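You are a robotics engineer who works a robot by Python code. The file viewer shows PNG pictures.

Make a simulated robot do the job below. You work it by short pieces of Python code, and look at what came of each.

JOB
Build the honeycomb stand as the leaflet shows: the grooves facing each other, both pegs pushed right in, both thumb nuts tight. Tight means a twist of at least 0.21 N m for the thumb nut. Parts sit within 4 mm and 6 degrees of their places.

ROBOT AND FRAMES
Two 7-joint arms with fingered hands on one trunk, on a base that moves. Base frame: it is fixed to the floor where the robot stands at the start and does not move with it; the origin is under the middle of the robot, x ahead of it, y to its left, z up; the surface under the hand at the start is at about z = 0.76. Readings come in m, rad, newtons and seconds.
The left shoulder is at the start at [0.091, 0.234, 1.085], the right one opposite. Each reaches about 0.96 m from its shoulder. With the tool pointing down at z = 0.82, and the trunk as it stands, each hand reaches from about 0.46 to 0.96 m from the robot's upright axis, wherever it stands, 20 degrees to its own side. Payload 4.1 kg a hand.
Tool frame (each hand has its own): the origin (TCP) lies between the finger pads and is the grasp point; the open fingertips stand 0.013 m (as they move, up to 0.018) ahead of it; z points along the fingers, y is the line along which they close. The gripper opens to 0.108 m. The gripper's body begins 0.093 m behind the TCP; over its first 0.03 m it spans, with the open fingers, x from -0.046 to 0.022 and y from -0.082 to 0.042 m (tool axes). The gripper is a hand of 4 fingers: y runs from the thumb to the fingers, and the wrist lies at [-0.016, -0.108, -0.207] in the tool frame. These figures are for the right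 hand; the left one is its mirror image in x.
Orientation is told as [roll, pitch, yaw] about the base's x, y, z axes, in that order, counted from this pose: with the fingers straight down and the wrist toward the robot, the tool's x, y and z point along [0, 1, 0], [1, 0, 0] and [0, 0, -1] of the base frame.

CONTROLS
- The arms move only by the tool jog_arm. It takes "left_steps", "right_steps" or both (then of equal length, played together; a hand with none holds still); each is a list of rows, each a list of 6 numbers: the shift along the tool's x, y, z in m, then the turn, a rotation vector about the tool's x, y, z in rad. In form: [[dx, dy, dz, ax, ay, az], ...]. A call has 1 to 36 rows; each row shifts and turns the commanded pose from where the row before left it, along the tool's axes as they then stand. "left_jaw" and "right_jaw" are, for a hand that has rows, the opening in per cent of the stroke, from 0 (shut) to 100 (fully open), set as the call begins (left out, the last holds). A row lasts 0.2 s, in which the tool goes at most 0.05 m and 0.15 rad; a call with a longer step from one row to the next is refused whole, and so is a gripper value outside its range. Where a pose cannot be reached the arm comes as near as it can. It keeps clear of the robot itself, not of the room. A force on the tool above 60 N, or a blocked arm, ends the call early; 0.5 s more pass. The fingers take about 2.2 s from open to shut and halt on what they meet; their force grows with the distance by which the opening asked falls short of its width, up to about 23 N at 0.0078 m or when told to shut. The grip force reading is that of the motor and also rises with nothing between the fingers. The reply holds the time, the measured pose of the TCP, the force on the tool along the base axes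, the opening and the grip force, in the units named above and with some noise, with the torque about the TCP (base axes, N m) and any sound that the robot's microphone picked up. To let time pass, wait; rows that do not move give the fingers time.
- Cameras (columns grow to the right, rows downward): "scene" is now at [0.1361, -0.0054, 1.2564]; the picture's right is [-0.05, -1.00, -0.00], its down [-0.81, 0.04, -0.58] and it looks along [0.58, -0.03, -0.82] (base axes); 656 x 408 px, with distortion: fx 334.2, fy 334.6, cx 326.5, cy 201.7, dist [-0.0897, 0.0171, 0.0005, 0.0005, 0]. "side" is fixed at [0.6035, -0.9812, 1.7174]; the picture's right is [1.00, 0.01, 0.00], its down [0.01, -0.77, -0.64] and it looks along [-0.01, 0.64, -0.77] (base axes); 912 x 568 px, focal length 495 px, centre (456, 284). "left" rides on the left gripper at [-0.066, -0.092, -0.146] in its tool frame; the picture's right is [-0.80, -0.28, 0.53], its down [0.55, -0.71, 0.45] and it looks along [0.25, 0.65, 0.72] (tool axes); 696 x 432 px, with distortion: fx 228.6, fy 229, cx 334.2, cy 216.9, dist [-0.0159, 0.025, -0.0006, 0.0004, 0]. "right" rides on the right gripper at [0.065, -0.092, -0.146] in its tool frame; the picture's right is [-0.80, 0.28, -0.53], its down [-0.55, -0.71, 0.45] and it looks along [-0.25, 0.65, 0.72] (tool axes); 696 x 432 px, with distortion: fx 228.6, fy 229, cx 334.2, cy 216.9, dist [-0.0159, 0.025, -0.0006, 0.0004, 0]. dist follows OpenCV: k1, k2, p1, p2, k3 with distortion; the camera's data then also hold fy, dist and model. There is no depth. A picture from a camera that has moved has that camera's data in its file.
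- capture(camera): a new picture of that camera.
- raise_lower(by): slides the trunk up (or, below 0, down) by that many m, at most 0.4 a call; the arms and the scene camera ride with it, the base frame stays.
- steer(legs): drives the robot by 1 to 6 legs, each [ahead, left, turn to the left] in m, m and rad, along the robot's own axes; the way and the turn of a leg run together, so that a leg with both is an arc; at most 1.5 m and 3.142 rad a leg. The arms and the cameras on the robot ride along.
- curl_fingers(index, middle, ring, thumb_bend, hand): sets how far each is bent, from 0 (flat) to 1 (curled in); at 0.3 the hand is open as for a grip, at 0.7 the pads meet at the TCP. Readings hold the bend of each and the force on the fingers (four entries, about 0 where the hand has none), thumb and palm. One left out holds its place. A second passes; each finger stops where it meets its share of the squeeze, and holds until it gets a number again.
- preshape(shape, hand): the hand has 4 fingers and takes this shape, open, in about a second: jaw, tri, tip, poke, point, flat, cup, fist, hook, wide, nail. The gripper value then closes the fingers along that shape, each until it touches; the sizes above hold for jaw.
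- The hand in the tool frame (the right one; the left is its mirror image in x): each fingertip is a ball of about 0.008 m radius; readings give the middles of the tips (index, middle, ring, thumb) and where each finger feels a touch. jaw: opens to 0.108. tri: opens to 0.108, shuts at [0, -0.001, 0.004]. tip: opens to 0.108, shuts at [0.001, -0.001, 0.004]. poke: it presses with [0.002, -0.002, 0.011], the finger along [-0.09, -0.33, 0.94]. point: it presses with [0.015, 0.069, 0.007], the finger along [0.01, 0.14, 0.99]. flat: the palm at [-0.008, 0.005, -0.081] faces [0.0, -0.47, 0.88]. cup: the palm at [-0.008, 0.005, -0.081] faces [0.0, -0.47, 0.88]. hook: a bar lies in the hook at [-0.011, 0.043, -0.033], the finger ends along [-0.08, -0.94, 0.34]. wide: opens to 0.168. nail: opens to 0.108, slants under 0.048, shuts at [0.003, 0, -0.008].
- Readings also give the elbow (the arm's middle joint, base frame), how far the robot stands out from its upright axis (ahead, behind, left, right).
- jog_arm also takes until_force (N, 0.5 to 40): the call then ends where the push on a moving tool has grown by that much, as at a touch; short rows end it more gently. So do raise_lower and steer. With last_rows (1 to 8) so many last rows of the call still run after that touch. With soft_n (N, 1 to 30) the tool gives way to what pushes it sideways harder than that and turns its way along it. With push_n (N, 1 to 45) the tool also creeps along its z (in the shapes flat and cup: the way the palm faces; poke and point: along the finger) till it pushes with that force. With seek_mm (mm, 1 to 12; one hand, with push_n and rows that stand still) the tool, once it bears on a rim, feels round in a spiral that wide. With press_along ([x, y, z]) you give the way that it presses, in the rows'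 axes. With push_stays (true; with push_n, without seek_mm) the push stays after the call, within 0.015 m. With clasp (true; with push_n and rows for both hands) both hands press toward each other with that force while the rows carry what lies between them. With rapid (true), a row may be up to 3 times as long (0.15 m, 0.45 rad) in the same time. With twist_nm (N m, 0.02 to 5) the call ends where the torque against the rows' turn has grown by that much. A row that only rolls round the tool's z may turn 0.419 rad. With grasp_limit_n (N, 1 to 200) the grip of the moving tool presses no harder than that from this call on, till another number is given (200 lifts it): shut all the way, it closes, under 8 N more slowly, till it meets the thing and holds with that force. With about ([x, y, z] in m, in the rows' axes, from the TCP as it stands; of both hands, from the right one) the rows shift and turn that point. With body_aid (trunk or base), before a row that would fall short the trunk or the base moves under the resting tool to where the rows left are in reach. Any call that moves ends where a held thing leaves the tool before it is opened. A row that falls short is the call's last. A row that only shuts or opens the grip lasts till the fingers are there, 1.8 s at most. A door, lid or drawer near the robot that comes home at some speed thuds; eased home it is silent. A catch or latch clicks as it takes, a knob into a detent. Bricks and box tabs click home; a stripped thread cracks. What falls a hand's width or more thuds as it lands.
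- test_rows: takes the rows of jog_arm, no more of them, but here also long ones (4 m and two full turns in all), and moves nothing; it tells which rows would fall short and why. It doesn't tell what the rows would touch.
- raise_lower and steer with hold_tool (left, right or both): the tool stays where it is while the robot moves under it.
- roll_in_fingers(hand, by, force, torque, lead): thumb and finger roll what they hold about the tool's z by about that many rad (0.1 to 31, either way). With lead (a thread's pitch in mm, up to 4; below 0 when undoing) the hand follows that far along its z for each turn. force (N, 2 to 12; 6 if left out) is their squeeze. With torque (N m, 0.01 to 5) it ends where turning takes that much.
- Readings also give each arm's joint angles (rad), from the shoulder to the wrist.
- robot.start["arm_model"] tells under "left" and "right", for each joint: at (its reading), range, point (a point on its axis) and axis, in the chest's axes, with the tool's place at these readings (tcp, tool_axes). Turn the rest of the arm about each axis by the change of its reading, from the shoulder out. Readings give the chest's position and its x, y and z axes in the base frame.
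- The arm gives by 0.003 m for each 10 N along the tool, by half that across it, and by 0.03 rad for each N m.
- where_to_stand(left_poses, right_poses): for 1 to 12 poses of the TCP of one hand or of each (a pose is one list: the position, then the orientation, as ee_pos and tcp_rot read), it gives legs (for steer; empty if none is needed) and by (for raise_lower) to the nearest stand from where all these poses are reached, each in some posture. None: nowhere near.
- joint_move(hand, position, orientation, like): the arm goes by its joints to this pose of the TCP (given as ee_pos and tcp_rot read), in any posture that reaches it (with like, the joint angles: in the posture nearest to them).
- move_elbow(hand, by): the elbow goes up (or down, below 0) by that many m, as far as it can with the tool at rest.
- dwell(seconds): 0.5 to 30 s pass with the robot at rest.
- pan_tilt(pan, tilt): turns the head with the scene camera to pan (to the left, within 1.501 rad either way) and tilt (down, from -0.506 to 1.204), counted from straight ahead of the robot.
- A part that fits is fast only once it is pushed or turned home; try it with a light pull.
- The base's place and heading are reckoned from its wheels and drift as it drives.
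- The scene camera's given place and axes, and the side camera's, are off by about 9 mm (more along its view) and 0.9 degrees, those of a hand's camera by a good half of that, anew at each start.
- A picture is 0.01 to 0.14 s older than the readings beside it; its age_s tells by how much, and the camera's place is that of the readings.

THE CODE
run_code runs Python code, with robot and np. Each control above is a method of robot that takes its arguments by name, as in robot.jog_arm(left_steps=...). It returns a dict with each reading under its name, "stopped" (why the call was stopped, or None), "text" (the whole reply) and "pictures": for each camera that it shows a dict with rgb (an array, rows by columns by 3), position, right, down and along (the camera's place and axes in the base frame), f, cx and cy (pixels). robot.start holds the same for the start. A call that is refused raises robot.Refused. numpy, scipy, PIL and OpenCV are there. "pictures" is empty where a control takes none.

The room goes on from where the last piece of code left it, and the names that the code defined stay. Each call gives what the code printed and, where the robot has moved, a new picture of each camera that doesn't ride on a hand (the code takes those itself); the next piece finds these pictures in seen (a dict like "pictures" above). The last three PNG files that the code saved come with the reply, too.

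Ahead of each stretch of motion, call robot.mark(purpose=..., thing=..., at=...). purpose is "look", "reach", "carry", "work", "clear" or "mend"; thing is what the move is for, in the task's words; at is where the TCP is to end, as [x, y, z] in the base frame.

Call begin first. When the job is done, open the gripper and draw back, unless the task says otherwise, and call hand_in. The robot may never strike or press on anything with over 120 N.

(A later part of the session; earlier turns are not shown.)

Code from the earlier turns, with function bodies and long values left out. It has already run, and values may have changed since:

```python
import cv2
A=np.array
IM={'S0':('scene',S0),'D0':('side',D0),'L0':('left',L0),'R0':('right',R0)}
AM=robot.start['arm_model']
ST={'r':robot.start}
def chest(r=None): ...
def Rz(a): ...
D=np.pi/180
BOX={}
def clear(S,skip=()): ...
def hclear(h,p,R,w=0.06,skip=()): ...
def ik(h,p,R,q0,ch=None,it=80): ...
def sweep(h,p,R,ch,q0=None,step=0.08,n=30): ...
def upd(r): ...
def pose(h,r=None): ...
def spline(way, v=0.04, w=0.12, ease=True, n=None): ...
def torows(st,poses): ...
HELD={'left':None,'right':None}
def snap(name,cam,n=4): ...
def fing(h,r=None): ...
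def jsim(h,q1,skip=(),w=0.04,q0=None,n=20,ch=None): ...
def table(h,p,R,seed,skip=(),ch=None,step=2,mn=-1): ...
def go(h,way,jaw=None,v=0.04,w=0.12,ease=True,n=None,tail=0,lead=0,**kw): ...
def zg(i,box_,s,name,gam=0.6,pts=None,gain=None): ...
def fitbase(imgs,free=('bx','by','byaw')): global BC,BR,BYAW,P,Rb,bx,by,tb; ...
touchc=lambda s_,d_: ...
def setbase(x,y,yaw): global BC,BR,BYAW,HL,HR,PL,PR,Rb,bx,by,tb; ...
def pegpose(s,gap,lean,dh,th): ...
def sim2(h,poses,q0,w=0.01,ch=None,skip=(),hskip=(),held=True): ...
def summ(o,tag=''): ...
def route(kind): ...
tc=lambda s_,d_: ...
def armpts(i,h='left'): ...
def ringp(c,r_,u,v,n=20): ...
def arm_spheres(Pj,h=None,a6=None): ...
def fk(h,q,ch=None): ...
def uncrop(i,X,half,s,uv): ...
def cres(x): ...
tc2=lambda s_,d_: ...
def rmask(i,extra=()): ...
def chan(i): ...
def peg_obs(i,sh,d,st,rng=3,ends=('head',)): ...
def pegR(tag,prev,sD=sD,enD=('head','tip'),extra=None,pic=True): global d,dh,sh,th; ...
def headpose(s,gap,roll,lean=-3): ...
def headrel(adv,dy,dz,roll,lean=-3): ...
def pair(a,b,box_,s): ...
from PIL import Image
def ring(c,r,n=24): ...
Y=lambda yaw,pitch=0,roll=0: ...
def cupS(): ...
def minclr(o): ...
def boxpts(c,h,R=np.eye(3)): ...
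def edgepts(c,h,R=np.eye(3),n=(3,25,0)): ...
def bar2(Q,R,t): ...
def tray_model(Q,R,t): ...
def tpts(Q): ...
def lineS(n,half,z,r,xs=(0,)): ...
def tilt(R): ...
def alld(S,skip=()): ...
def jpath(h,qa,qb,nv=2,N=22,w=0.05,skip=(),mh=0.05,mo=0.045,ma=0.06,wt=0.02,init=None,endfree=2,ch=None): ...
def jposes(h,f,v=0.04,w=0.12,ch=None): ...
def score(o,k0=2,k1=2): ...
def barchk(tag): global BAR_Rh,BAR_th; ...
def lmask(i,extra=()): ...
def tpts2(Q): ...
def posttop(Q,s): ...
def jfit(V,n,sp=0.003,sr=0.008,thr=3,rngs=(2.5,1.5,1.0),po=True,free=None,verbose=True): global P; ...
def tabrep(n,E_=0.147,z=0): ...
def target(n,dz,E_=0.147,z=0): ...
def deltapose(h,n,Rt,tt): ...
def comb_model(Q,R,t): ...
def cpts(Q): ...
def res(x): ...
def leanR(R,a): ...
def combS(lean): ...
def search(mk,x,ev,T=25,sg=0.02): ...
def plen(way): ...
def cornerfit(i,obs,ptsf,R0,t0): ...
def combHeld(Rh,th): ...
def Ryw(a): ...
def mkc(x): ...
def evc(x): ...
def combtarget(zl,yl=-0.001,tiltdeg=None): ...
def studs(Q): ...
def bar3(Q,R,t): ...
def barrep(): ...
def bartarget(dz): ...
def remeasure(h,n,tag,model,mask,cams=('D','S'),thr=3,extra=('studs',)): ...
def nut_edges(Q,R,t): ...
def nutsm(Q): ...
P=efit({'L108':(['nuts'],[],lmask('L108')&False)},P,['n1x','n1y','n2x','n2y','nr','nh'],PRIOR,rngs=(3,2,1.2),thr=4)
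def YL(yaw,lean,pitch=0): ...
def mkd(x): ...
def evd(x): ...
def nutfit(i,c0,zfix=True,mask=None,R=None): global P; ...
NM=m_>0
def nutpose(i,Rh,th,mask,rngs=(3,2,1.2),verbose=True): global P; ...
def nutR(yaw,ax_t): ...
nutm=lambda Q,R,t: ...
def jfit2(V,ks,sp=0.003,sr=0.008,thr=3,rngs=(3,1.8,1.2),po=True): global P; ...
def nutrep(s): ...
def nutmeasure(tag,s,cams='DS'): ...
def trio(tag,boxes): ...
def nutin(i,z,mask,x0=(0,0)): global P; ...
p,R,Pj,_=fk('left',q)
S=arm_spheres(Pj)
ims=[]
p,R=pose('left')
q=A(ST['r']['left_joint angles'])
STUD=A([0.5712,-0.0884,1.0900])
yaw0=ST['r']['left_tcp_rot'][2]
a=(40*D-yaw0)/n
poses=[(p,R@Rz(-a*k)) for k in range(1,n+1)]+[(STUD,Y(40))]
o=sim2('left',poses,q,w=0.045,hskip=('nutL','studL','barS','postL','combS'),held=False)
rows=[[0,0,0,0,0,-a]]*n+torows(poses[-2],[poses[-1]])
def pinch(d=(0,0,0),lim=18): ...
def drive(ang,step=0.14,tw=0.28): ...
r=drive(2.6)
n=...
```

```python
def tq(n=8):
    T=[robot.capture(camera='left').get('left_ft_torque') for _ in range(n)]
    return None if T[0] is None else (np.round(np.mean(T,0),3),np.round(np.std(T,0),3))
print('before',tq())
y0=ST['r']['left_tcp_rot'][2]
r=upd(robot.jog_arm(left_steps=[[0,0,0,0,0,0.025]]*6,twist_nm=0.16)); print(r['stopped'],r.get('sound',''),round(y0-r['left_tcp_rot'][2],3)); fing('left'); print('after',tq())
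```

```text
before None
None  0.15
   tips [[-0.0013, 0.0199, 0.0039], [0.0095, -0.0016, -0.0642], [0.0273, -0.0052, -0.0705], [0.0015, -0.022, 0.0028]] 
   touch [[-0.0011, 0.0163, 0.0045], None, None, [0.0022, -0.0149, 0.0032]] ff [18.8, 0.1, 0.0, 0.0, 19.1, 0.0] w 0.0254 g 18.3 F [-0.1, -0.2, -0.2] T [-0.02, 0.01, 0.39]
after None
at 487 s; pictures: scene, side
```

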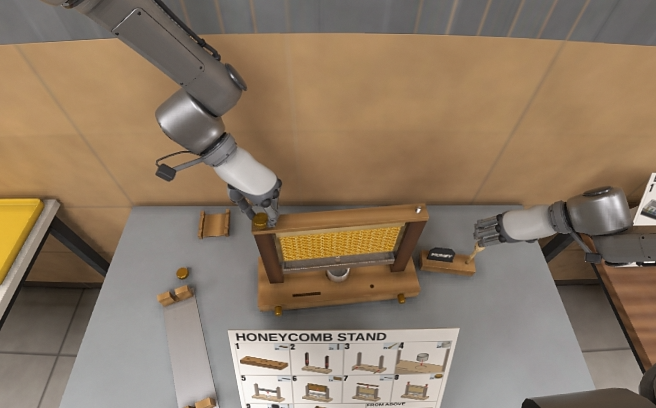

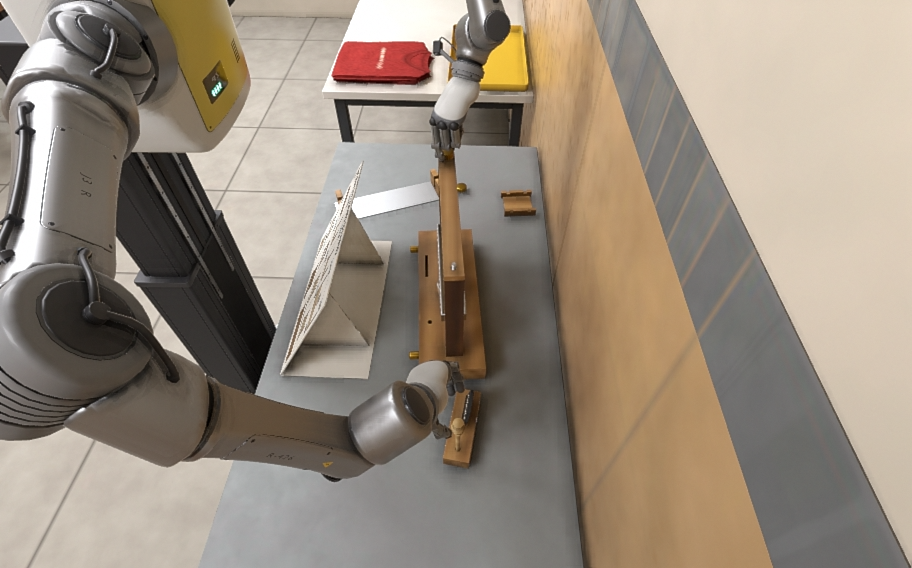

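```python
SRp=posttop(P,'R')[0]*[1,1,0]+[0,0,1.092]; print(SRp)
sk=('nutR','studR','barS','postR','combS')
out=table('left',SRp,Y(0),[1.7,0.0,-2.0,1.8,0.8,-1.2,2.4],step=3)
for seed in ([1.7,0.0,-2.0,1.8,0.8,-1.2,2.4],[1.3,0.1,-1.6,1.8,0.6,-1.5,2.1]):
    q0,ok=ik('left',SRp,Y(0),seed); print('seed',ok,np.round(q0,2))
    for sg,n in ((-1,5),(1,22)):
        o=sim2('left',[(SRp,Y(0)@Rz(sg*0.1745*k)) for k in range(1,n+1)],q0,w=0.04,hskip=sk,held=False)
        for k in range(0,n,2): print('  yaw',-sg*10*(k+1),np.round(o[k][0],2),o[k][1],o[k][2],np.round(o[k][5],2))
```

```text
[ 0.5913 -0.4094  1.092 ]
     [ 2.49 -0.37 -2.45  1.75  1.23 -0.37  2.84] [ 0.36 -0.27  1.59] (0.186, 'nutR')
     [ 2.28 -0.2  -2.29  1.76  1.21 -0.67  2.65] [ 0.43 -0.22  1.59] (0.186, 'nutR')
     [ 2.05 -0.06 -2.11  1.76  1.12 -0.97  2.49] [ 0.49 -0.16  1.55] (0.186, 'nutR')
     [ 1.8   0.04 -1.91  1.75  0.99 -1.25  2.33] [ 0.52 -0.11  1.48] (0.185, 'nutR')
     [ 1.55  0.07 -1.71  1.73  0.82 -1.49  2.14] [ 0.54 -0.07  1.4 ] (0.185, 'nutR')
     [ 1.3   0.04 -1.51  1.7   0.62 -1.68  1.93] [ 0.52 -0.05  1.31] (0.154, 'nutL')
     [ 1.07 -0.04 -1.32  1.64  0.37 -1.81  1.68] [ 0.48 -0.06  1.24] (0.092, 'nutL')
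     [ 0.87 -0.15 -1.16  1.58  0.1  -1.85  1.43] [ 0.43 -0.08  1.18] (0.081, 'nutL')
     [ 0.69 -0.29 -0.99  1.51 -0.18 -1.82  1.17] [ 0.37 -0.11  1.15] (0.048, 'easel')
seed True [ 1.8   0.04 -1.91  1.75  0.99 -1.25  2.33]
  yaw 10 [ 1.8  -0.01 -1.88  1.7   1.09 -1.34  2.42] True (0.187, 'nutR') [ 0.52 -0.12  1.48]
  yaw 30 [ 1.76 -0.09 -1.8   1.55  1.26 -1.53  2.59] True (0.186, 'nutR') [ 0.51 -0.14  1.46]
  yaw 50 [ 1.68 -0.16 -1.69  1.37  1.37 -1.73  2.74] True (0.184, 'nutR') [ 0.5  -0.16  1.42]
  yaw -10 [ 1.8   0.08 -1.94  1.79  0.89 -1.14  2.23] True (0.184, 'nutR') [ 0.53 -0.09  1.49]
  yaw -30 [ 1.79  0.16 -1.99  1.82  0.71 -0.91  2.02] True (0.174, 'barS') [ 0.54 -0.06  1.49]
  yaw -50 [ 1.79  0.22 -2.04  1.79  0.59 -0.62  1.79] True (0.157, 'barS') [ 0.54 -0.04  1.5 ]
  yaw -70 [ 1.81  0.24 -2.1   1.71  0.54 -0.29  1.55] True (0.15, 'barS') [ 0.54 -0.03  1.51]
  yaw -90 [ 1.86  0.2  -2.21  1.59  0.51  0.08  1.35] True (0.149, 'barS') [ 0.54 -0.05  1.52]
  yaw -110 [ 1.86  0.14 -2.27  1.38  0.32  0.45  1.3 ] True (0.144, 'wall') [ 0.53 -0.07  1.51]
  yaw -130 [ 1.77  0.08 -2.21  1.11  0.04  0.82  1.26] True (0.108, 'wall') [ 0.54 -0.08  1.47]
  yaw -150 [ 1.7  -0.02 -2.18  0.82 -0.11  1.17  1.08] True (0.079, 'wall') [ 0.52 -0.11  1.43]
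  yaw -170 [ 1.63 -0.18 -2.17  0.46 -0.24  1.54  0.84] True (0.063, 'wall') [ 0.5  -0.15  1.39]
  yaw -190 [ 1.66 -0.32 -2.56  0.3   0.02  1.74  0.5 ] False (0.07, 'wall') [ 0.47 -0.19  1.38]
  yaw -210 [ 1.74 -0.33 -2.53  0.38 -0.13  1.77  0.24] False (0.088, 'wall') [ 0.47 -0.2   1.4 ]
seed True [ 1.4   0.06 -1.59  1.71  0.71 -1.61  2.02]
  yaw 10 [ 1.41  0.01 -1.57  1.66  0.77 -1.71  2.15] True (0.186, 'nutR') [ 0.52 -0.08  1.35]
  yaw 30 [ 1.55 -0.07 -1.63  1.54  1.05 -1.75  2.49] True (0.186, 'nutR') [ 0.52 -0.12  1.39]
  yaw 50 [ 1.63 -0.16 -1.65  1.36  1.31 -1.78  2.73] True (0.185, 'nutR') [ 0.5  -0.16  1.41]
  yaw -10 [ 1.41  0.11 -1.61  1.76  0.67 -1.49  1.9 ] True (0.183, 'nutR') [ 0.54 -0.04  1.36]
  yaw -30 [ 1.43  0.2  -1.66  1.81  0.63 -1.22  1.64] True (0.178, 'barS') [ 0.54 -0.01  1.37]
  yaw -50 [ 1.46  0.27 -1.69  1.81  0.67 -0.93  1.34] True (0.166, 'barS') [0.55 0.01 1.39]
  yaw -70 [ 1.54  0.31 -1.76  1.77  0.84 -0.61  0.98] True (0.162, 'barS') [0.55 0.02 1.42]
  yaw -90 [ 1.79  0.24 -1.99  1.69  1.36 -0.2   0.44] True (0.173, 'wall') [ 0.55 -0.03  1.5 ]
  yaw -110 [ 1.57  0.25 -1.61  1.52  1.92 -0.64 -0.56] True (0.137, 'wall') [ 0.55 -0.01  1.43]
  yaw -130 [ 1.49  0.16 -1.44  1.31  2.06 -0.99 -1.05] True (0.107, 'wall') [ 0.55 -0.03  1.4 ]
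  yaw -150 [ 1.49  0.03 -1.36  1.07  2.11 -1.31 -1.43] True (0.087, 'wall') [ 0.53 -0.08  1.38]
  yaw -170 [ 1.52 -0.13 -1.33  0.8   2.09 -1.58 -1.8 ] True (0.079, 'wall') [ 0.51 -0.14  1.38]
  yaw -190 [ 1.54 -0.38 -1.09  0.38  1.74 -1.89 -2.24] False (0.084, 'wall') [ 0.45 -0.21  1.37]
  yaw -210 [ 1.56 -0.4  -1.21  0.43  1.73 -1.96 -2.5 ] False (0.107, 'wall') [ 0.44 -0.22  1.37]
at 487 s; pictures: none, as the robot has not moved
```

```python
N2=A([0.6035,0.1855,0.759]); st=pose('left'); qL=A(ST['r']['left_joint angles'])
for yw in (-60,-30,0,30):
    wl=[(st[0]+[0,0,0.045],st[1]),(A([0.60,0.05,1.12]),Y((yw-115)/2)),(A([0.608,0.18,0.97]),Y(yw)),(N2+[0,0,0.035],Y(yw))]
    o=sim2('left',spline([st]+wl),qL,w=0.045,hskip=('nutL','studL','barS','postL','combS','table')); summ(o,str(yw))
print('joint moves')
for yw1,up_ in ((-115,0.06),(-90,0.06),(-72,0.06)):
    wl=[(st[0]+[0,0,0.04],st[1]),(st[0]+[0.01,0.05,up_],Y(yw1))]
    o=sim2('left',spline([st]+wl),qL,w=0.045); qa=o[-1][0]; print(yw1,np.round(qa,2))
    for yw,z in ((-30,0.86),(-5,0.86),(-30,0.95)):
        qb,ok=ik('left',N2*[1,1,0]+[0,0,z],Y(yw),[0.9,1.2,-2.0,1.8,-0.3,-0.4,1.9]); print('   to',yw,z,np.round(qb,2),end=' '); tr=jsim('left',qb,q0=qa,w=0.045,n=30)
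```

```text
-60 17 arm (0.149, 'wall', 0) hand (0.044, 'combst', 16) held (9, None, 0) bad [6, 7] marg 0.00 dq 0.13 q [ 1.08  0.83 -2.29  1.02 -2.51 -0.54 -2.36] elb [0.46 0.26 1.32]
-30 20 arm (0.145, 'rack1', 19) hand (0.027, 'combst', 19) held (9, None, 0) bad [] marg 0.00 dq 0.19 q [ 0.84  1.02 -1.78  1.23 -2.42 -0.07 -2.37] elb [0.39 0.33 1.3 ]
0 25 arm (0.143, 'rack1', 24) hand (0.016, 'combst', 24) held (9, None, 0) bad [] marg 0.00 dq 0.20 q [ 0.23  0.92 -0.73  1.41 -2.64  0.54 -2.45] elb [0.25 0.33 1.19]
30 29 arm (0.144, 'rack1', 28) hand (0.013, 'combst', 28) held (9, None, 0) bad [] marg 0.01 dq 0.13 q [ 0.95  0.9  -1.87  1.49 -2.84  0.89 -0.93] elb [0.43 0.29 1.3 ]
joint moves
-115 [ 2.12  0.67 -2.57  1.79 -2.8  -0.72 -2.22]
   to -30 0.86 [ 0.6   1.19 -1.54  1.47 -0.61 -0.03  1.91] jsim arm (0.113, 'nutL', 14) hand (0.027, 'barS', 7) held (9,)
   to -5 0.86 [ 0.74  1.18 -1.8   1.64 -0.32 -0.5   2.08] jsim arm (0.116, 'nutL', 16) hand (0.016, 'nutL', 15) held (9,)
   to -30 0.95 [ 0.87  1.37 -1.8   1.73 -0.45 -0.11  1.88] jsim arm (0.145, 'wall', 0) hand (0.039, 'nutL', 3) held (9,)
-90 [ 2.13  0.78 -2.57  1.91 -2.62 -0.44 -2.09]
   to -30 0.86 [ 0.6   1.19 -1.54  1.47 -0.61 -0.03  1.91] jsim arm (0.127, 'nutL', 15) hand (0.025, 'nutL', 5) held (9,)
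   to -5 0.86 [ 0.74  1.18 -1.8   1.64 -0.32 -0.5   2.08] jsim arm (0.129, 'nutL', 16) hand (0.008, 'nutL', 14) held (9,)
   to -30 0.95 [ 0.87  1.37 -1.8   1.73 -0.45 -0.11  1.88] jsim arm (0.172, 'nutL', 14) hand (0.028, 'nutL', 6) held (9,)
-72 [ 2.12  0.87 -2.51  2.01 -2.52 -0.18 -1.98]
   to -30 0.86 [ 0.6   1.19 -1.54  1.47 -0.61 -0.03  1.91] jsim arm (0.139, 'nutL', 15) hand (0.017, 'nutL', 6) held (9,)
   to -5 0.86 [ 0.74  1.18 -1.8   1.64 -0.32 -0.5   2.08] jsim arm (0.139, 'nutL', 17) hand (-0.001, 'nutL', 14) held (9,)
   to -30 0.95 [ 0.87  1.37 -1.8   1.73 -0.45 -0.11  1.88] jsim arm (0.183, 'nutL', 14) hand (0.018, 'nutL', 8) held (9,)
at 487 s; pictures: none, as the robot has not moved
```

```python
import inspect
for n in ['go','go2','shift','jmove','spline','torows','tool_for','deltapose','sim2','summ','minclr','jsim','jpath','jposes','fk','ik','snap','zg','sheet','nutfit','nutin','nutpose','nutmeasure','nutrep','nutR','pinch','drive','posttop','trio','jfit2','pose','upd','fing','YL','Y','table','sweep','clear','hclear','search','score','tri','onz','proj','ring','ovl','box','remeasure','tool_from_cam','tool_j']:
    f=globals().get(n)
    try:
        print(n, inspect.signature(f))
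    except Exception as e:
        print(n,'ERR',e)
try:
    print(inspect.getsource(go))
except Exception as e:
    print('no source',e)
print(pose('left'))
print({k:v for k,v in ST['r'].items() if k not in('pictures','text')}.keys())
print(list(BOX.keys()))
```

```text
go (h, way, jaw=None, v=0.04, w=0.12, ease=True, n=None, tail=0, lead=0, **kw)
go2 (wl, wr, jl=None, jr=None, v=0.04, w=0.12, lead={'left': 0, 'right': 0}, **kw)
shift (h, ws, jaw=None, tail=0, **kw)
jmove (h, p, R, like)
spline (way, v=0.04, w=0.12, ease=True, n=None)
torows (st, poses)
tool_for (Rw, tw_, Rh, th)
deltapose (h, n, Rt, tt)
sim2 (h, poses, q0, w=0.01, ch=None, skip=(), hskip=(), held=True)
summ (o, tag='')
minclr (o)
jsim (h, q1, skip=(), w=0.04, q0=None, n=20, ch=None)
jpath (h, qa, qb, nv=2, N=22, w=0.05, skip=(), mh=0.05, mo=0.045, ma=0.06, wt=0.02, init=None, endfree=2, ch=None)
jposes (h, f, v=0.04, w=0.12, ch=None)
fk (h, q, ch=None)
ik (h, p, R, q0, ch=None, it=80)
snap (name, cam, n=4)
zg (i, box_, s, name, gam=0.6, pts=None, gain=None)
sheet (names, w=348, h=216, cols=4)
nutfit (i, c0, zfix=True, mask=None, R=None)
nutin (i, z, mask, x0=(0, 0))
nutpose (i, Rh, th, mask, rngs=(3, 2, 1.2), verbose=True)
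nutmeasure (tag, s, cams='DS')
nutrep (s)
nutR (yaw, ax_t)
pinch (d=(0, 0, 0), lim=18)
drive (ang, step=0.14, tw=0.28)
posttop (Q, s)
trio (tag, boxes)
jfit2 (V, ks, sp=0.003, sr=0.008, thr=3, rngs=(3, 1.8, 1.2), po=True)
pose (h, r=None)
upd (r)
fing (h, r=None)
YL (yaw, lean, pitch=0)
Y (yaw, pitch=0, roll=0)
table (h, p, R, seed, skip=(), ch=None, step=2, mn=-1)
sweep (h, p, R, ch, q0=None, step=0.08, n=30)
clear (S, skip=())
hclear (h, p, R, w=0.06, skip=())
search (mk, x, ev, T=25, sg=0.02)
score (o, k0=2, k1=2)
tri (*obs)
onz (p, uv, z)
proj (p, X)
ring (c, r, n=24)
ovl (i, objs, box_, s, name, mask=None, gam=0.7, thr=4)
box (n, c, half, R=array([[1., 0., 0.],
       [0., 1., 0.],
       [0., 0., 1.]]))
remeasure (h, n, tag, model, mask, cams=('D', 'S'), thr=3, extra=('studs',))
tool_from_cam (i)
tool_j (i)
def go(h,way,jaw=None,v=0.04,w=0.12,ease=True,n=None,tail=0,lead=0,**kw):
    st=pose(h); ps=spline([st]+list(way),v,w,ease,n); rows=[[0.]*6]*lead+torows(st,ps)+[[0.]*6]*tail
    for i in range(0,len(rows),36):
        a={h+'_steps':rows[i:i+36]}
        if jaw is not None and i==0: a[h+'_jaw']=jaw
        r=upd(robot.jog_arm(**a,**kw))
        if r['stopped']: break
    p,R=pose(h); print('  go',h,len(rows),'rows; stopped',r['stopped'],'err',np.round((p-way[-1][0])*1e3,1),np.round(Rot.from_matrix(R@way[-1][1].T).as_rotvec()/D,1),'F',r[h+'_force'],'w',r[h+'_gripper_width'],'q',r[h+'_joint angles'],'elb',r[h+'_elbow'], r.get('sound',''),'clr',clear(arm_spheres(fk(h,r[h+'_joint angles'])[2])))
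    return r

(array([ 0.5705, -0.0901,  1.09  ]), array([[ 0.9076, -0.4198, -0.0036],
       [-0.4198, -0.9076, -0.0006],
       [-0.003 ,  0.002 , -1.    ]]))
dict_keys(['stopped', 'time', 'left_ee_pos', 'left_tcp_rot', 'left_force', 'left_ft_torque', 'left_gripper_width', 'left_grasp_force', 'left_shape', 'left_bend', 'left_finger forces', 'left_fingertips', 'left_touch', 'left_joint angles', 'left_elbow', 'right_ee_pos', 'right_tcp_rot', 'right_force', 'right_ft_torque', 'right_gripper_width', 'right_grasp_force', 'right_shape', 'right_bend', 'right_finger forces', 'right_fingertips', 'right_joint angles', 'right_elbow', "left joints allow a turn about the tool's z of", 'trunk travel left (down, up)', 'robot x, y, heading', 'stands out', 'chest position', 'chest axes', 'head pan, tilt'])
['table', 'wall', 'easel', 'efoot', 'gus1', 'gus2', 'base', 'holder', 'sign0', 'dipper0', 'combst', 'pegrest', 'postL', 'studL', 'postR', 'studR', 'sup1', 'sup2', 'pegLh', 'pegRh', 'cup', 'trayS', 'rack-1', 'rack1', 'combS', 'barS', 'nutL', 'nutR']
at 487 s; pictures: none, as the robot has not moved
```

```python
snap('D123','side',4); snap('S123','scene',4); snap('L123','left',4)
zg('D123',(300,120,620,400),4,'a1.png',gam=0.8)
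zg('S123',(0,0,656,408),2,'a2.png',gam=0.8)
zg('L123',(0,0,696,432),2,'a3.png',gam=0.8)
print(AM['left']['range'])
for k in ['combst','rack1','rack-1','pegrest','nutL','nutR','easel','pegLh']: print(k,BOX[k])
print(ST['r']['text'])
```

```text
[[-1.15192, 2.96706], [-0.40143, 2.56563], [-2.56563, 2.56563], [0.03491, 2.51327], [-2.86234, 2.86234], [-2.00713, 2.00713], [-3.00197, 3.00197]]
combst (array([0.3984, 0.1312, 0.78  ]), array([0.155, 0.04 , 0.02 ]), array([[ 0.9383, -0.3458,  0.    ],
       [ 0.3458,  0.9383,  0.    ],
       [ 0.    ,  0.    ,  1.    ]]))
rack1 (array([0.5298, 0.1796, 0.785 ]), array([0.036, 0.009, 0.026]), array([[ 0.3458,  0.9383,  0.    ],
       [-0.9383,  0.3458, -0.    ],
       [-0.    ,  0.    ,  1.    ]]))
rack-1 (array([0.267 , 0.0828, 0.785 ]), array([0.036, 0.009, 0.026]), array([[ 0.3458,  0.9383,  0.    ],
       [-0.9383,  0.3458, -0.    ],
       [-0.    ,  0.    ,  1.    ]]))
pegrest (array([0.776, 0.118, 0.761]), array([0.042, 0.045, 0.002]), array([[ 0.9983, -0.059 ,  0.    ],
       [ 0.059 ,  0.9983,  0.    ],
       [ 0.    ,  0.    ,  1.    ]]))
nutL (array([ 0.5697, -0.0903,  1.08  ]), array([0.016, 0.016, 0.007]), array([[ 0.9978, -0.0669,  0.    ],
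       [ 0.0669,  0.9978,  0.    ],
       [ 0.    ,  0.    ,  1.    ]]))
nutR (array([ 0.5911, -0.4096,  1.08  ]), array([0.016, 0.016, 0.007]), array([[ 0.9978, -0.0669,  0.    ],
       [ 0.0669,  0.9978,  0.    ],
       [ 0.    ,  0.    ,  1.    ]]))
easel (array([ 0.2945, -0.243 ,  0.894 ]), array([0.002, 0.211, 0.151]), array([[ 0.8598,  0.026 ,  0.5099],
       [-0.0224,  0.9997, -0.0133],
       [-0.5101,  0.    ,  0.8601]]))
pegLh (array([ 0.4828, -0.0961,  0.7935]), array([0.012, 0.009, 0.009]), array([[ 0.9978, -0.0669,  0.    ],
       [ 0.0669,  0.9978,  0.    ],
       [ 0.    ,  0.    ,  1.    ]]))
time: 486.8
left_ee_pos: [0.5705, -0.0901, 1.09]
left_tcp_rot: [-0.003, -0.002, -2.004]
left_force: [-0.1, -0.2, -0.2]
left_ft_torque: [-0.02, 0.01, 0.39]
left_gripper_width: 0.0254
left_grasp_force: 18.3
left_shape: tip
left_bend: [0.6, 1.0, 1.0, 0.6]
left_finger forces: [18.8, 0.1, 0.0, 0.0, 19.1, 0.0]
left_fingertips: [[-0.0013, 0.0199, 0.0039], [0.0095, -0.0016, -0.0642], [0.0273, -0.0052, -0.0705], [0.0015, -0.022, 0.0028]]
left_touch: [[-0.0011, 0.0163, 0.0045], -, -, [0.0022, -0.0149, 0.0032]]
left_joint angles: [2.002, 0.567, -2.485, 1.766, -2.747, -0.586, -2.244]
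left_elbow: [0.5218, 0.0774, 1.6121]
right_ee_pos: [0.5798, -0.6229, 0.9598]
right_tcp_rot: [-0.351, -0.003, 1.568]
right_force: [-0.4, 0.3, -0.4]
right_ft_torque: [-0.04, 0.0, -0.01]
right_gripper_width: 0.0553
right_grasp_force: 0.0
right_shape: jaw
right_bend: [0.5, 0.49, 0.49, 0.5]
right_finger forces: [0.1, 0.0, 0.0, 0.1, 0.1, 0.0]
right_fingertips: [[0.0086, 0.0345, 0.004], [-0.0089, 0.0361, 0.004], [-0.0279, 0.0355, 0.0001], [-0.0027, -0.0358, 0.0031]]
right_joint angles: [0.831, 1.449, -1.791, 1.63, -0.054, 0.459, 0.396]
right_elbow: [0.2982, -0.7923, 1.4064]
left joints allow a turn about the tool's z of: [0.524, -6.283]
trunk travel left (down, up): [-0.933, 0.007]
robot x, y, heading: [0.0773, -0.1915, 0.003]
stands out: [0.628, 0.289, 0.333, 0.67]
chest position: [0.0835, -0.1942, 1.4253]
chest axes: [[1.0, -0.0014, -0.0038], [0.0014, 1.0, 0.0017], [0.0038, -0.0017, 1.0]]
head pan, tilt: [-0.051, 0.949]
at 487 s; pictures: a1.png, a2.png, a3.png
```

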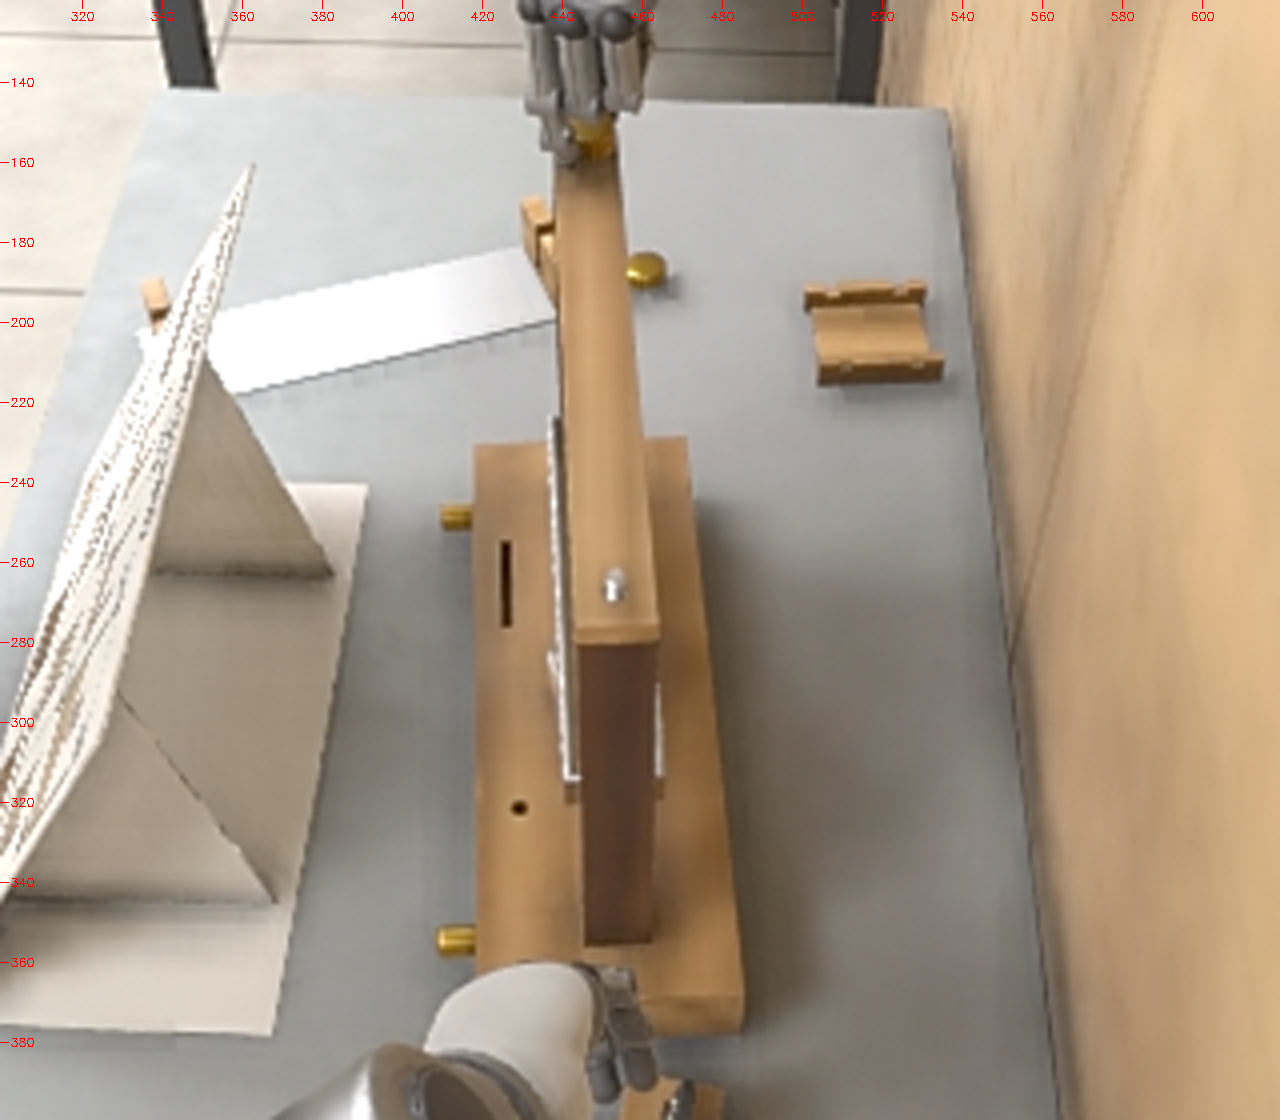

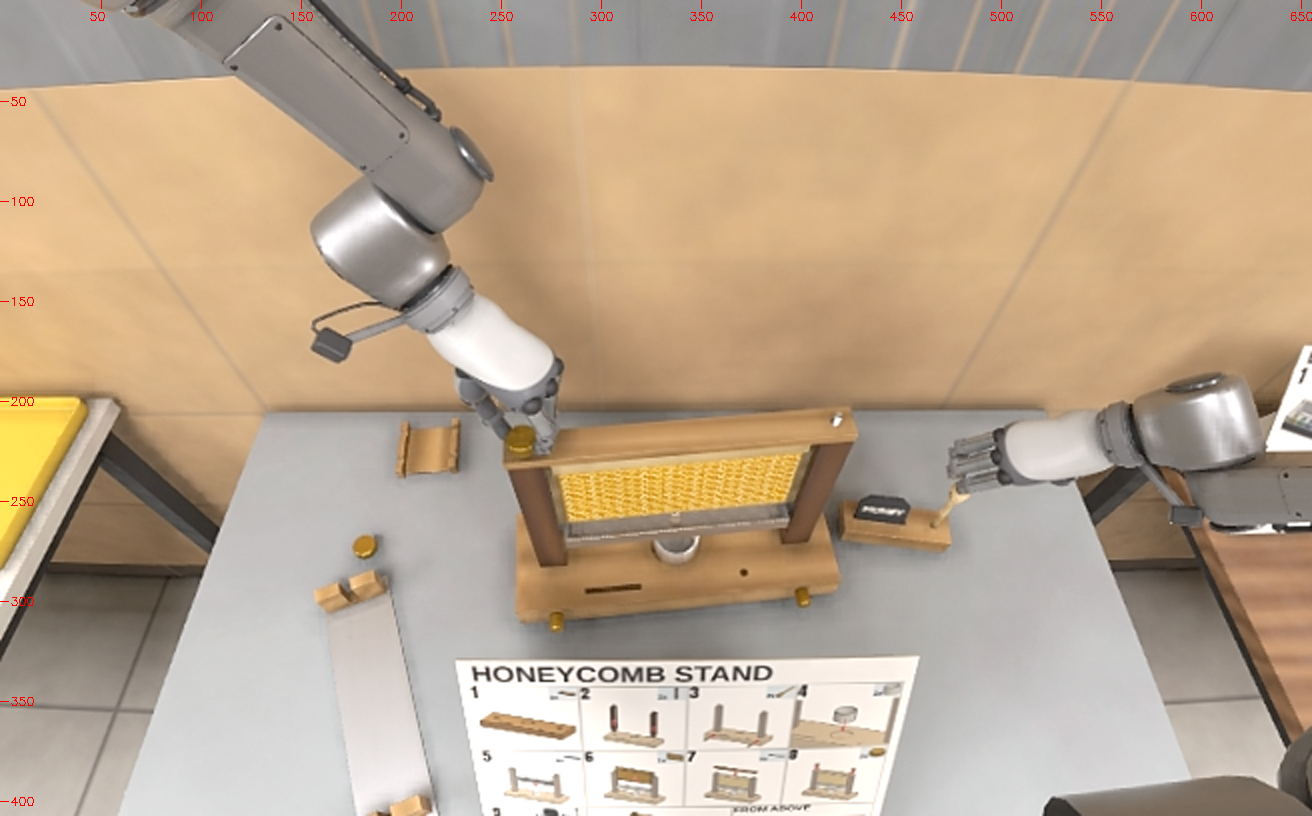

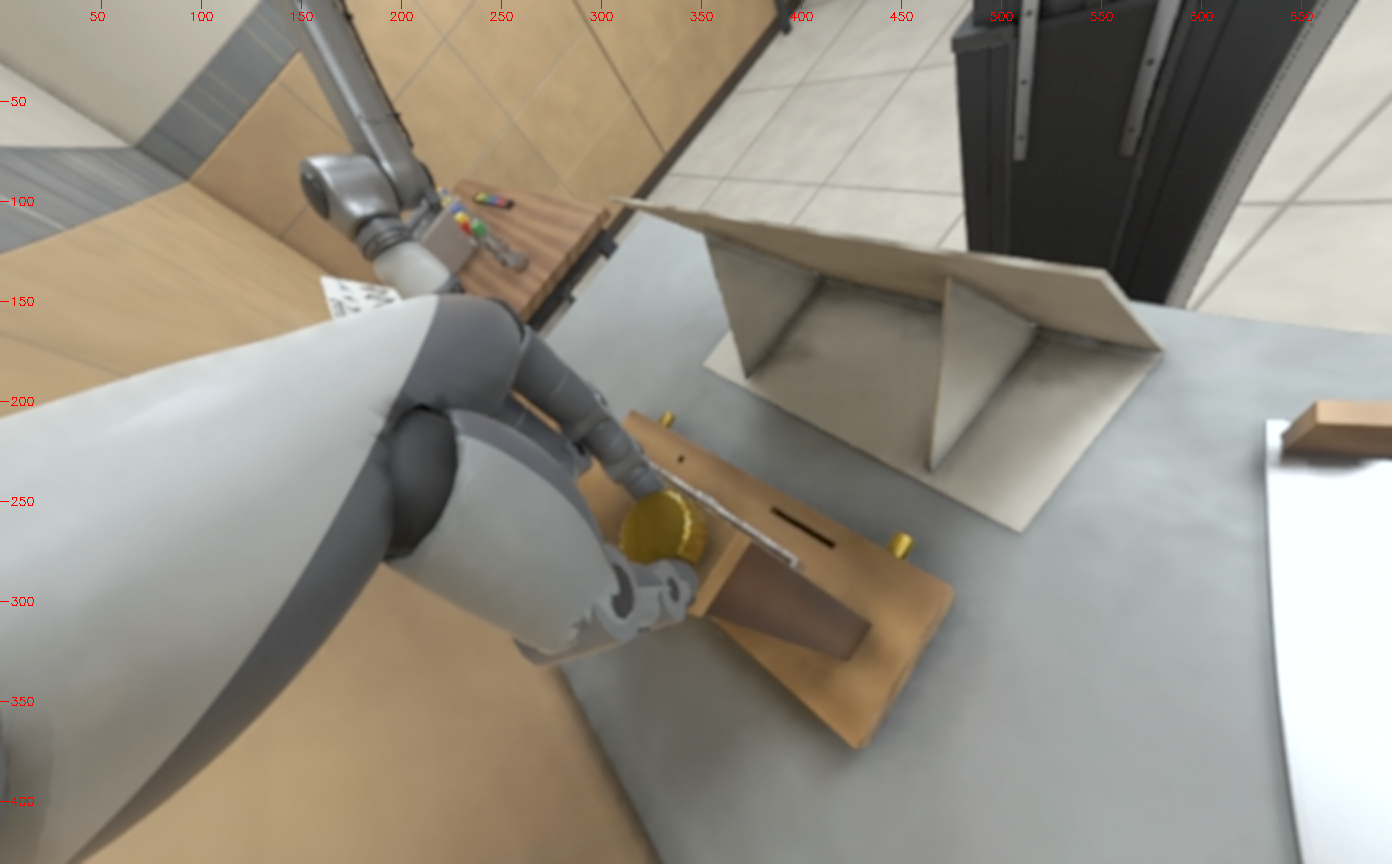

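```python
print(N2)
for yaw in [-90,-70,-50,-30,-10,10,30,50]:
    R=Y(yaw); p=A([0.6035,0.1855,0.772])
    print('yaw',yaw,'hand',hclear('left',p,R,0.044,skip=('table',)))
    out=sweep('left',p,R,chest(),[0.87,1.37,-1.8,1.73,-0.45,-0.11,1.88])
    for qq in out[::max(1,len(out)//5)]:
        Pj=fk('left',qq)[2]; print('     ',np.round(qq,2),np.round(Pj[3],2),clear(arm_spheres(Pj)))
```

```text
[0.6035 0.1855 0.759 ]
yaw -90 hand (0.027, 'combst')
      [ 0.98  0.74 -2.53  0.91  0.63  0.82  0.37] [0.45 0.25 1.27] (0.148, 'rack1')
      [ 0.78  0.81 -1.97  0.75 -0.03  0.85  0.68] [0.4  0.28 1.24] (0.149, 'rack1')
      [ 0.59  0.77 -1.35  0.61 -0.67  1.    0.89] [0.37 0.27 1.19] (0.152, 'rack1')
      [ 0.46  0.66 -0.69  0.53 -1.31  1.18  0.97] [0.35 0.25 1.16] (0.15, 'table')
      [ 0.41  0.51 -0.02  0.54 -1.95  1.37  0.96] [0.34 0.22 1.13] (0.15, 'table')
      [ 0.42  0.32  0.63  0.63 -2.59  1.55  0.86] [0.34 0.17 1.11] (0.146, 'rack1')
yaw -70 hand (0.04, 'combst')
      [ 1.02  0.81 -2.49  1.17  1.03  0.6   0.23] [0.45 0.26 1.29] (0.136, 'rack1')
      [ 0.77  0.91 -1.96  1.03  0.23  0.54  0.7 ] [0.38 0.3  1.26] (0.133, 'rack1')
      [ 0.52  0.87 -1.36  0.85 -0.54  0.69  1.1 ] [0.34 0.3  1.21] (0.136, 'rack1')
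      [ 0.33  0.71 -0.63  0.75 -1.28  0.95  1.29] [0.3  0.27 1.15] (0.14, 'rack1')
      [ 0.27  0.46  0.13  0.75 -2.    1.25  1.27] [0.29 0.21 1.11] (0.139, 'rack1')
      [ 0.35  0.18  0.87  0.86 -2.69  1.51  1.07] [0.31 0.13 1.08] (0.111, 'easel')
yaw -50 hand (0.035, 'combst')
      [ 1.1   0.79 -2.53  1.37  1.71  0.54 -0.1 ] [0.47 0.25 1.31] (0.133, 'rack1')
      [ 0.72  0.99 -1.83  1.32  0.85  0.18  0.29] [0.37 0.33 1.27] (0.126, 'rack1')
      [ 0.51  0.96 -1.48  1.1  -0.2   0.31  1.14] [0.32 0.33 1.22] (0.122, 'rack1')
      [ 0.26  0.79 -0.73  0.94 -1.2   0.63  1.62] [0.27 0.3  1.16] (0.129, 'rack1')
      [ 0.15  0.39  0.22  0.94 -2.07  1.1   1.59] [0.24 0.2  1.08] (0.128, 'rack1')
      [ 0.38 -0.01  1.18  1.08 -2.86  1.45  1.2 ] [0.31 0.06 1.07] (0.053, 'easel')
yaw -30 hand (0.022, 'combst')
      [ 0.21 -0.03  0.6   1.38  0.45 -1.24 -1.15] [0.26 0.05 1.06] (0.068, 'easel')
      [ 0.08  0.68 -0.5   1.45  0.87 -0.61 -0.31] [0.21 0.27 1.12] (0.127, 'rack1')
      [ 0.38  0.97 -1.29  1.35  0.25 -0.1   0.85] [0.28 0.34 1.21] (0.112, 'rack1')
      [ 0.33  0.93 -1.11  1.11 -0.99  0.18  1.97] [0.28 0.33 1.2 ] (0.123, 'rack1')
      [ 0.06  0.49 -0.01  1.08 -2.    0.78  2.06] [0.21 0.23 1.09] (0.124, 'rack1')
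      [ 0.32 -0.1   1.16  1.21 -2.79  1.28  1.47] [0.28 0.03 1.06] (0.044, 'easel')
yaw -10 hand (0.012, 'combst')
      [ 0.94  0.91 -2.28  1.23 -0.9  -0.44  2.97] [0.42 0.3  1.29] (0.124, 'rack1')
      [ 0.52  1.   -1.57  1.29 -0.56 -0.29  2.11] [0.32 0.34 1.23] (0.114, 'rack1')
      [ 0.23  0.89 -1.06  1.4   0.02 -0.37  1.16] [0.24 0.32 1.18] (0.105, 'combst')
      [ 0.01  0.57 -0.43  1.47  0.39 -0.63  0.23] [0.18 0.24 1.1 ] (0.123, 'rack1')
      [ 0.06  0.03  0.31  1.46  0.35 -0.96 -0.58] [0.2  0.07 1.05] (0.096, 'easel')
yaw 10 hand (0.007, 'combst')
      [ 1.06  0.8  -2.54  1.38 -0.37 -0.69  2.98] [0.46 0.26 1.3 ] (0.125, 'rack1')
      [ 0.65  0.97 -1.8   1.41 -0.27 -0.63  2.28] [0.35 0.33 1.25] (0.115, 'rack1')
      [ 0.23  0.86 -1.08  1.43 -0.12 -0.64  1.56] [0.25 0.31 1.17] (0.101, 'combst')
      [-0.01  0.5  -0.44  1.45  0.01 -0.72  0.78] [0.17 0.22 1.08] (0.115, 'combst')
      [ 0.01  0.02  0.18  1.45  0.02 -0.83 -0.01] [0.19 0.06 1.04] (0.082, 'easel')
      [ 0.33 -0.32  0.91  1.46 -0.04 -0.89 -0.7 ] [ 0.28 -0.06  1.08] (-0.013, 'easel')
yaw 30 hand (0.006, 'combst')
      [ 1.08  0.75 -2.54  1.48  0.03 -0.83  2.98] [0.47 0.24 1.3 ] (0.126, 'rack1')
      [ 0.71  0.92 -1.88  1.48 -0.01 -0.9   2.42] [0.37 0.31 1.25] (0.117, 'combst')
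      [ 0.31  0.84 -1.2   1.46 -0.07 -0.93  1.89] [0.27 0.3  1.17] (0.103, 'combst')
      [ 0.04  0.52 -0.58  1.43 -0.18 -0.92  1.32] [0.19 0.22 1.09] (0.104, 'combst')
      [-0.01  0.09 -0.01  1.4  -0.31 -0.85  0.7 ] [0.18 0.08 1.04] (0.078, 'easel')
      [ 0.18 -0.28  0.59  1.39 -0.39 -0.75  0.1 ] [ 0.24 -0.05  1.06] (-0.006, 'easel')
yaw 50 hand (0.01, 'combst')
      [ 1.07  0.73 -2.43  1.52  0.37 -0.95  2.98] [0.47 0.23 1.29] (0.127, 'rack1')
      [ 0.68  0.86 -1.76  1.5   0.22 -1.12  2.49] [0.37 0.29 1.23] (0.119, 'combst')
      [ 0.29  0.73 -1.08  1.44 -0.   -1.19  2.01] [0.27 0.27 1.14] (0.107, 'combst')
      [ 0.06  0.37 -0.47  1.37 -0.3  -1.14  1.5 ] [0.2  0.17 1.07] (0.109, 'easel')
      [ 0.06 -0.05  0.13  1.31 -0.61 -0.94  1.01] [0.2  0.03 1.05] (0.034, 'easel')
      [ 0.3  -0.38  0.79  1.28 -0.83 -0.69  0.57] [ 0.27 -0.08  1.08] (-0.038, 'easel')
at 487 s; pictures: none, as the robot has not moved
```

```python
p0,R0=pose('left'); q0=A(ST['r']['left_joint angles'])
for dv,yw in [((0.01,0.05,0.06),-115),((0.02,0.10,0.06),-110),((0.03,0.14,0.05),-100),((0.02,0.08,0.08),-100)]:
    way=[(p0+[0,0,0.03],R0),(p0+dv,Y(yw))]
    o=sim2('left',spline([(p0,R0)]+way,0.04,0.12),q0,w=0.044,hskip=('nutL','studL','barS','postL')); summ(o,str(dv))
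    q1=o[-1][0]
    for z,yaw in [(0.95,-30),(0.92,-15),(0.88,-15),(0.90,-25)]:
        for like in [[0.87,1.2,-1.8,1.6,-0.45,-0.3,1.9],[1.2,0.9,-2.3,1.6,-1.0,-0.4,2.6]]:
            q2,ok=ik('left',A([0.61,0.1855,z]),Y(yaw),like)
            print('   ',z,yaw,np.round(q2,2),ok,end=' '); tr=jsim('left',q2,q0=q1,w=0.044)
            a,b=tr[0],tr[-1]; u=(b-a)/np.linalg.norm(b-a); d=tr-a; print('        dev',np.round(np.linalg.norm(d-np.outer(d@u,u),axis=1).max(),3),'zmin',tr[:,2].min().round(3))
```

```text
(0.01, 0.05, 0.06) 5 arm (0.145, 'wall', 4) hand (0.035, 'combS', 0) held (9, None, 0) bad [] marg 0.00 dq 0.09 q [ 2.12  0.67 -2.57  1.79 -2.8  -0.72 -2.22] elb [0.49 0.11 1.65]
    0.95 -30 [ 0.89  1.36 -1.81  1.71 -0.45 -0.1   1.89] True jsim arm (0.145, 'wall', 0) hand (0.039, 'nutL', 2) held (9,)
        dev 0.139 zmin 0.95
    0.95 -30 [ 0.88  1.35 -1.67  1.59 -1.36  0.09  2.8 ] True jsim arm (0.142, 'wall', 3) hand (0.028, 'nutL', 4) held (9,)
        dev 0.139 zmin 0.95
    0.92 -15 [ 0.87  1.3  -1.86  1.74 -0.33 -0.36  1.98] True jsim arm (0.145, 'nutL', 10) hand (0.031, 'nutL', 10) held (9,)
        dev 0.14 zmin 0.92
    0.92 -15 [ 1.24  1.19 -2.37  1.65 -0.78 -0.39  2.69] True jsim arm (0.144, 'wall', 1) hand (0.026, 'nutL', 5) held (9,)
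        dev 0.121 zmin 0.92
    0.88 -15 [ 0.76  1.22 -1.78  1.63 -0.39 -0.33  2.01] True jsim arm (0.127, 'nutL', 10) hand (0.027, 'barS', 10) held (9,)
        dev 0.149 zmin 0.88
    0.88 -15 [ 1.14  1.13 -2.31  1.54 -0.85 -0.39  2.76] True jsim arm (0.141, 'wall', 2) hand (0.017, 'nutL', 5) held (9,)
        dev 0.127 zmin 0.88
    0.9 -25 [ 0.76  1.27 -1.73  1.61 -0.48 -0.16  1.95] True jsim arm (0.136, 'nutL', 9) hand (0.036, 'barS', 10) held (9,)
        dev 0.148 zmin 0.9
    0.9 -25 [ 1.08  1.21 -2.1   1.5  -1.28 -0.18  2.95] True jsim arm (0.138, 'wall', 3) hand (0.021, 'nutL', 5) held (9,)
        dev 0.131 zmin 0.9
(0.02, 0.1, 0.06) 6 arm (0.142, 'wall', 5) hand (0.039, 'combS', 0) held (9, None, 0) bad [5] marg 0.00 dq 0.10 q [ 2.07  0.8  -2.57  1.77 -2.86 -0.73 -2.19] elb [0.48 0.16 1.64]
    0.95 -30 [ 0.89  1.36 -1.81  1.71 -0.45 -0.1   1.89] True jsim arm (0.142, 'wall', 0) hand (0.037, 'nutL', 3) held (9,)
        dev 0.132 zmin 0.95
    0.95 -30 [ 0.88  1.35 -1.67  1.59 -1.36  0.09  2.8 ] True jsim arm (0.141, 'wall', 1) hand (0.033, 'nutL', 3) held (9,)
        dev 0.132 zmin 0.95
    0.92 -15 [ 0.87  1.3  -1.86  1.74 -0.33 -0.36  1.98] True jsim arm (0.142, 'wall', 0) hand (0.034, 'nutL', 3) held (9,)
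        dev 0.132 zmin 0.92
    0.92 -15 [ 1.24  1.19 -2.37  1.65 -0.78 -0.39  2.69] True jsim arm (0.142, 'wall', 0) hand (0.029, 'nutL', 5) held (9,)
        dev 0.113 zmin 0.92
    0.88 -15 [ 0.76  1.22 -1.78  1.63 -0.39 -0.33  2.01] True jsim arm (0.142, 'wall', 0) hand (0.027, 'nutL', 4) held (9,)
        dev 0.142 zmin 0.88
    0.88 -15 [ 1.14  1.13 -2.31  1.54 -0.85 -0.39  2.76] True jsim arm (0.141, 'wall', 1) hand (0.024, 'nutL', 5) held (9,)
        dev 0.119 zmin 0.88
    0.9 -25 [ 0.76  1.27 -1.73  1.61 -0.48 -0.16  1.95] True jsim arm (0.142, 'wall', 0) hand (0.03, 'nutL', 4) held (9,)
        dev 0.141 zmin 0.9
    0.9 -25 [ 1.08  1.21 -2.1   1.5  -1.28 -0.18  2.95] True jsim arm (0.139, 'wall', 2) hand (0.031, 'nutL', 4) held (9,)
        dev 0.122 zmin 0.9
(0.03, 0.14, 0.05) 7 arm (0.143, 'wall', 6) hand (0.04, 'combS', 0) held (9, None, 0) bad [5, 6] marg 0.00 dq 0.11 q [ 2.01  0.91 -2.57  1.75 -2.86 -0.68 -2.14] elb [0.47 0.2  1.63]
    0.95 -30 [ 0.89  1.36 -1.81  1.71 -0.45 -0.1   1.89] True jsim arm (0.143, 'wall', 0) hand (0.042, 'nutL', 3) held (9,)
        dev 0.119 zmin 0.95
    0.95 -30 [ 0.88  1.35 -1.67  1.59 -1.36  0.09  2.8 ] True jsim arm (0.143, 'wall', 0) hand (0.043, 'nutL', 3) held (9,)
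        dev 0.121 zmin 0.95
    0.92 -15 [ 0.87  1.3  -1.86  1.74 -0.33 -0.36  1.98] True jsim arm (0.143, 'wall', 0) hand (0.034, 'nutL', 4) held (9,)
        dev 0.12 zmin 0.92
    0.92 -15 [ 1.24  1.19 -2.37  1.65 -0.78 -0.39  2.69] True jsim arm (0.143, 'wall', 0) hand (0.047, 'nutL', 4) held (9,)
        dev 0.101 zmin 0.92
    0.88 -15 [ 0.76  1.22 -1.78  1.63 -0.39 -0.33  2.01] True jsim arm (0.143, 'wall', 0) hand (0.031, 'nutL', 3) held (9,)
        dev 0.131 zmin 0.88
    0.88 -15 [ 1.14  1.13 -2.31  1.54 -0.85 -0.39  2.76] True jsim arm (0.143, 'wall', 0) hand (0.044, 'nutL', 4) held (9,)
        dev 0.108 zmin 0.88
    0.9 -25 [ 0.76  1.27 -1.73  1.61 -0.48 -0.16  1.95] True jsim arm (0.143, 'wall', 0) hand (0.035, 'nutL', 3) held (9,)
        dev 0.129 zmin 0.9
    0.9 -25 [ 1.08  1.21 -2.1   1.5  -1.28 -0.18  2.95] True jsim arm (0.142, 'wall', 1) hand (0.049, 'nutL', 3) held (9,)
        dev 0.112 zmin 0.9
(0.02, 0.08, 0.08) 6 arm (0.148, 'wall', 0) hand (0.037, 'combS', 0) held (9, None, 0) bad [] marg 0.00 dq 0.09 q [ 2.15  0.83 -2.57  1.85 -2.84 -0.61 -2.04] elb [0.47 0.16 1.67]
    0.95 -30 [ 0.89  1.36 -1.81  1.71 -0.45 -0.1   1.89] True jsim arm (0.158, 'wall', 2) hand (0.051, 'nutL', 4) held (9,)
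        dev 0.129 zmin 0.95
    0.95 -30 [ 0.88  1.35 -1.67  1.59 -1.36  0.09  2.8 ] True jsim arm (0.153, 'wall', 4) hand (0.049, 'nutL', 4) held (9,)
        dev 0.132 zmin 0.95
    0.92 -15 [ 0.87  1.3  -1.86  1.74 -0.33 -0.36  1.98] True jsim arm (0.159, 'wall', 1) hand (0.045, 'nutL', 10) held (9,)
        dev 0.13 zmin 0.92
    0.92 -15 [ 1.24  1.19 -2.37  1.65 -0.78 -0.39  2.69] True jsim arm (0.157, 'wall', 2) hand (0.042, 'nutL', 5) held (9,)
        dev 0.11 zmin 0.92
    0.88 -15 [ 0.76  1.22 -1.78  1.63 -0.39 -0.33  2.01] True jsim arm (0.153, 'nutL', 11) hand (0.04, 'barS', 10) held (9,)
        dev 0.141 zmin 0.88
    0.88 -15 [ 1.14  1.13 -2.31  1.54 -0.85 -0.39  2.76] True jsim arm (0.153, 'wall', 3) hand (0.036, 'nutL', 5) held (9,)
        dev 0.119 zmin 0.88
    0.9 -25 [ 0.76  1.27 -1.73  1.61 -0.48 -0.16  1.95] True jsim arm (0.156, 'wall', 2) hand (0.044, 'nutL', 4) held (9,)
        dev 0.14 zmin 0.9
    0.9 -25 [ 1.08  1.21 -2.1   1.5  -1.28 -0.18  2.95] True jsim arm (0.15, 'wall', 4) hand (0.043, 'nutL', 5) held (9,)
        dev 0.123 zmin 0.9
at 487 s; pictures: none, as the robot has not moved
```

```python
p0,R0=pose('left')
tgt=p0+[0.02,0.08,0.085]
robot.mark(purpose='clear',thing='left thumb nut',at=[float(x) for x in tgt])
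r=go('left',[(p0+[0,0,0.03],R0),(tgt,Y(-100))],jaw=41,v=0.035,w=0.12,lead=3)
fing('left')
q1=A(r['left_joint angles'])
q2,ok=ik('left',A([0.608,0.1855,0.92]),Y(-15),[0.87,1.3,-1.86,1.74,-0.33,-0.36,1.98]); print(q2,ok)
tr=jsim('left',q2,w=0.044); print(np.round(tr,3))
```

```text
go left 9 rows; stopped None err [ 0.7  0.5 -0.8] [-0.2 -0.1 -0.4] F [-1.0, -0.2, -0.7] w 0.0439 q [2.161, 0.843, -2.564, 1.871, -2.854, -0.614, -2.03] elb [0.4623, 0.1644, 1.6703]  clr (0.164, 'wall')
   tips [[-0.0005, 0.0297, 0.0045], [0.0095, -0.0039, -0.0509], [0.0266, -0.0082, -0.0597], [0.0027, -0.0303, 0.0034]] 
   touch None ff [0.0, 0.1, 0.1, 0.1, 0.0, 0.1] w 0.0439 g 0.0 F [-1.0, -0.2, -0.7] T [-0.01, -0.03, 0.02]
[ 0.8618  1.2966 -1.8587  1.7427 -0.3334 -0.3632  1.9835] True
jsim arm (0.163, 'wall', 1) hand (0.046, 'nutL', 9) held (9,)
[[ 0.587 -0.009  1.177]
 [ 0.569 -0.034  1.169]
 [ 0.558 -0.06   1.168]
 [ 0.555 -0.084  1.171]
 [ 0.561 -0.104  1.177]
 [ 0.574 -0.119  1.184]
 [ 0.595 -0.125  1.189]
 [ 0.62  -0.123  1.19 ]
 [ 0.647 -0.111  1.185]
 [ 0.673 -0.092  1.174]
 [ 0.695 -0.065  1.157]
 [ 0.711 -0.034  1.133]
 [ 0.718  0.001  1.105]
 [ 0.718  0.035  1.074]
 [ 0.709  0.068  1.042]
 [ 0.694  0.098  1.012]
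 [ 0.674  0.124  0.983]
 [ 0.652  0.147  0.958]
 [ 0.63   0.167  0.937]
 [ 0.608  0.185  0.92 ]]
at 490 s; pictures: scene, side
```

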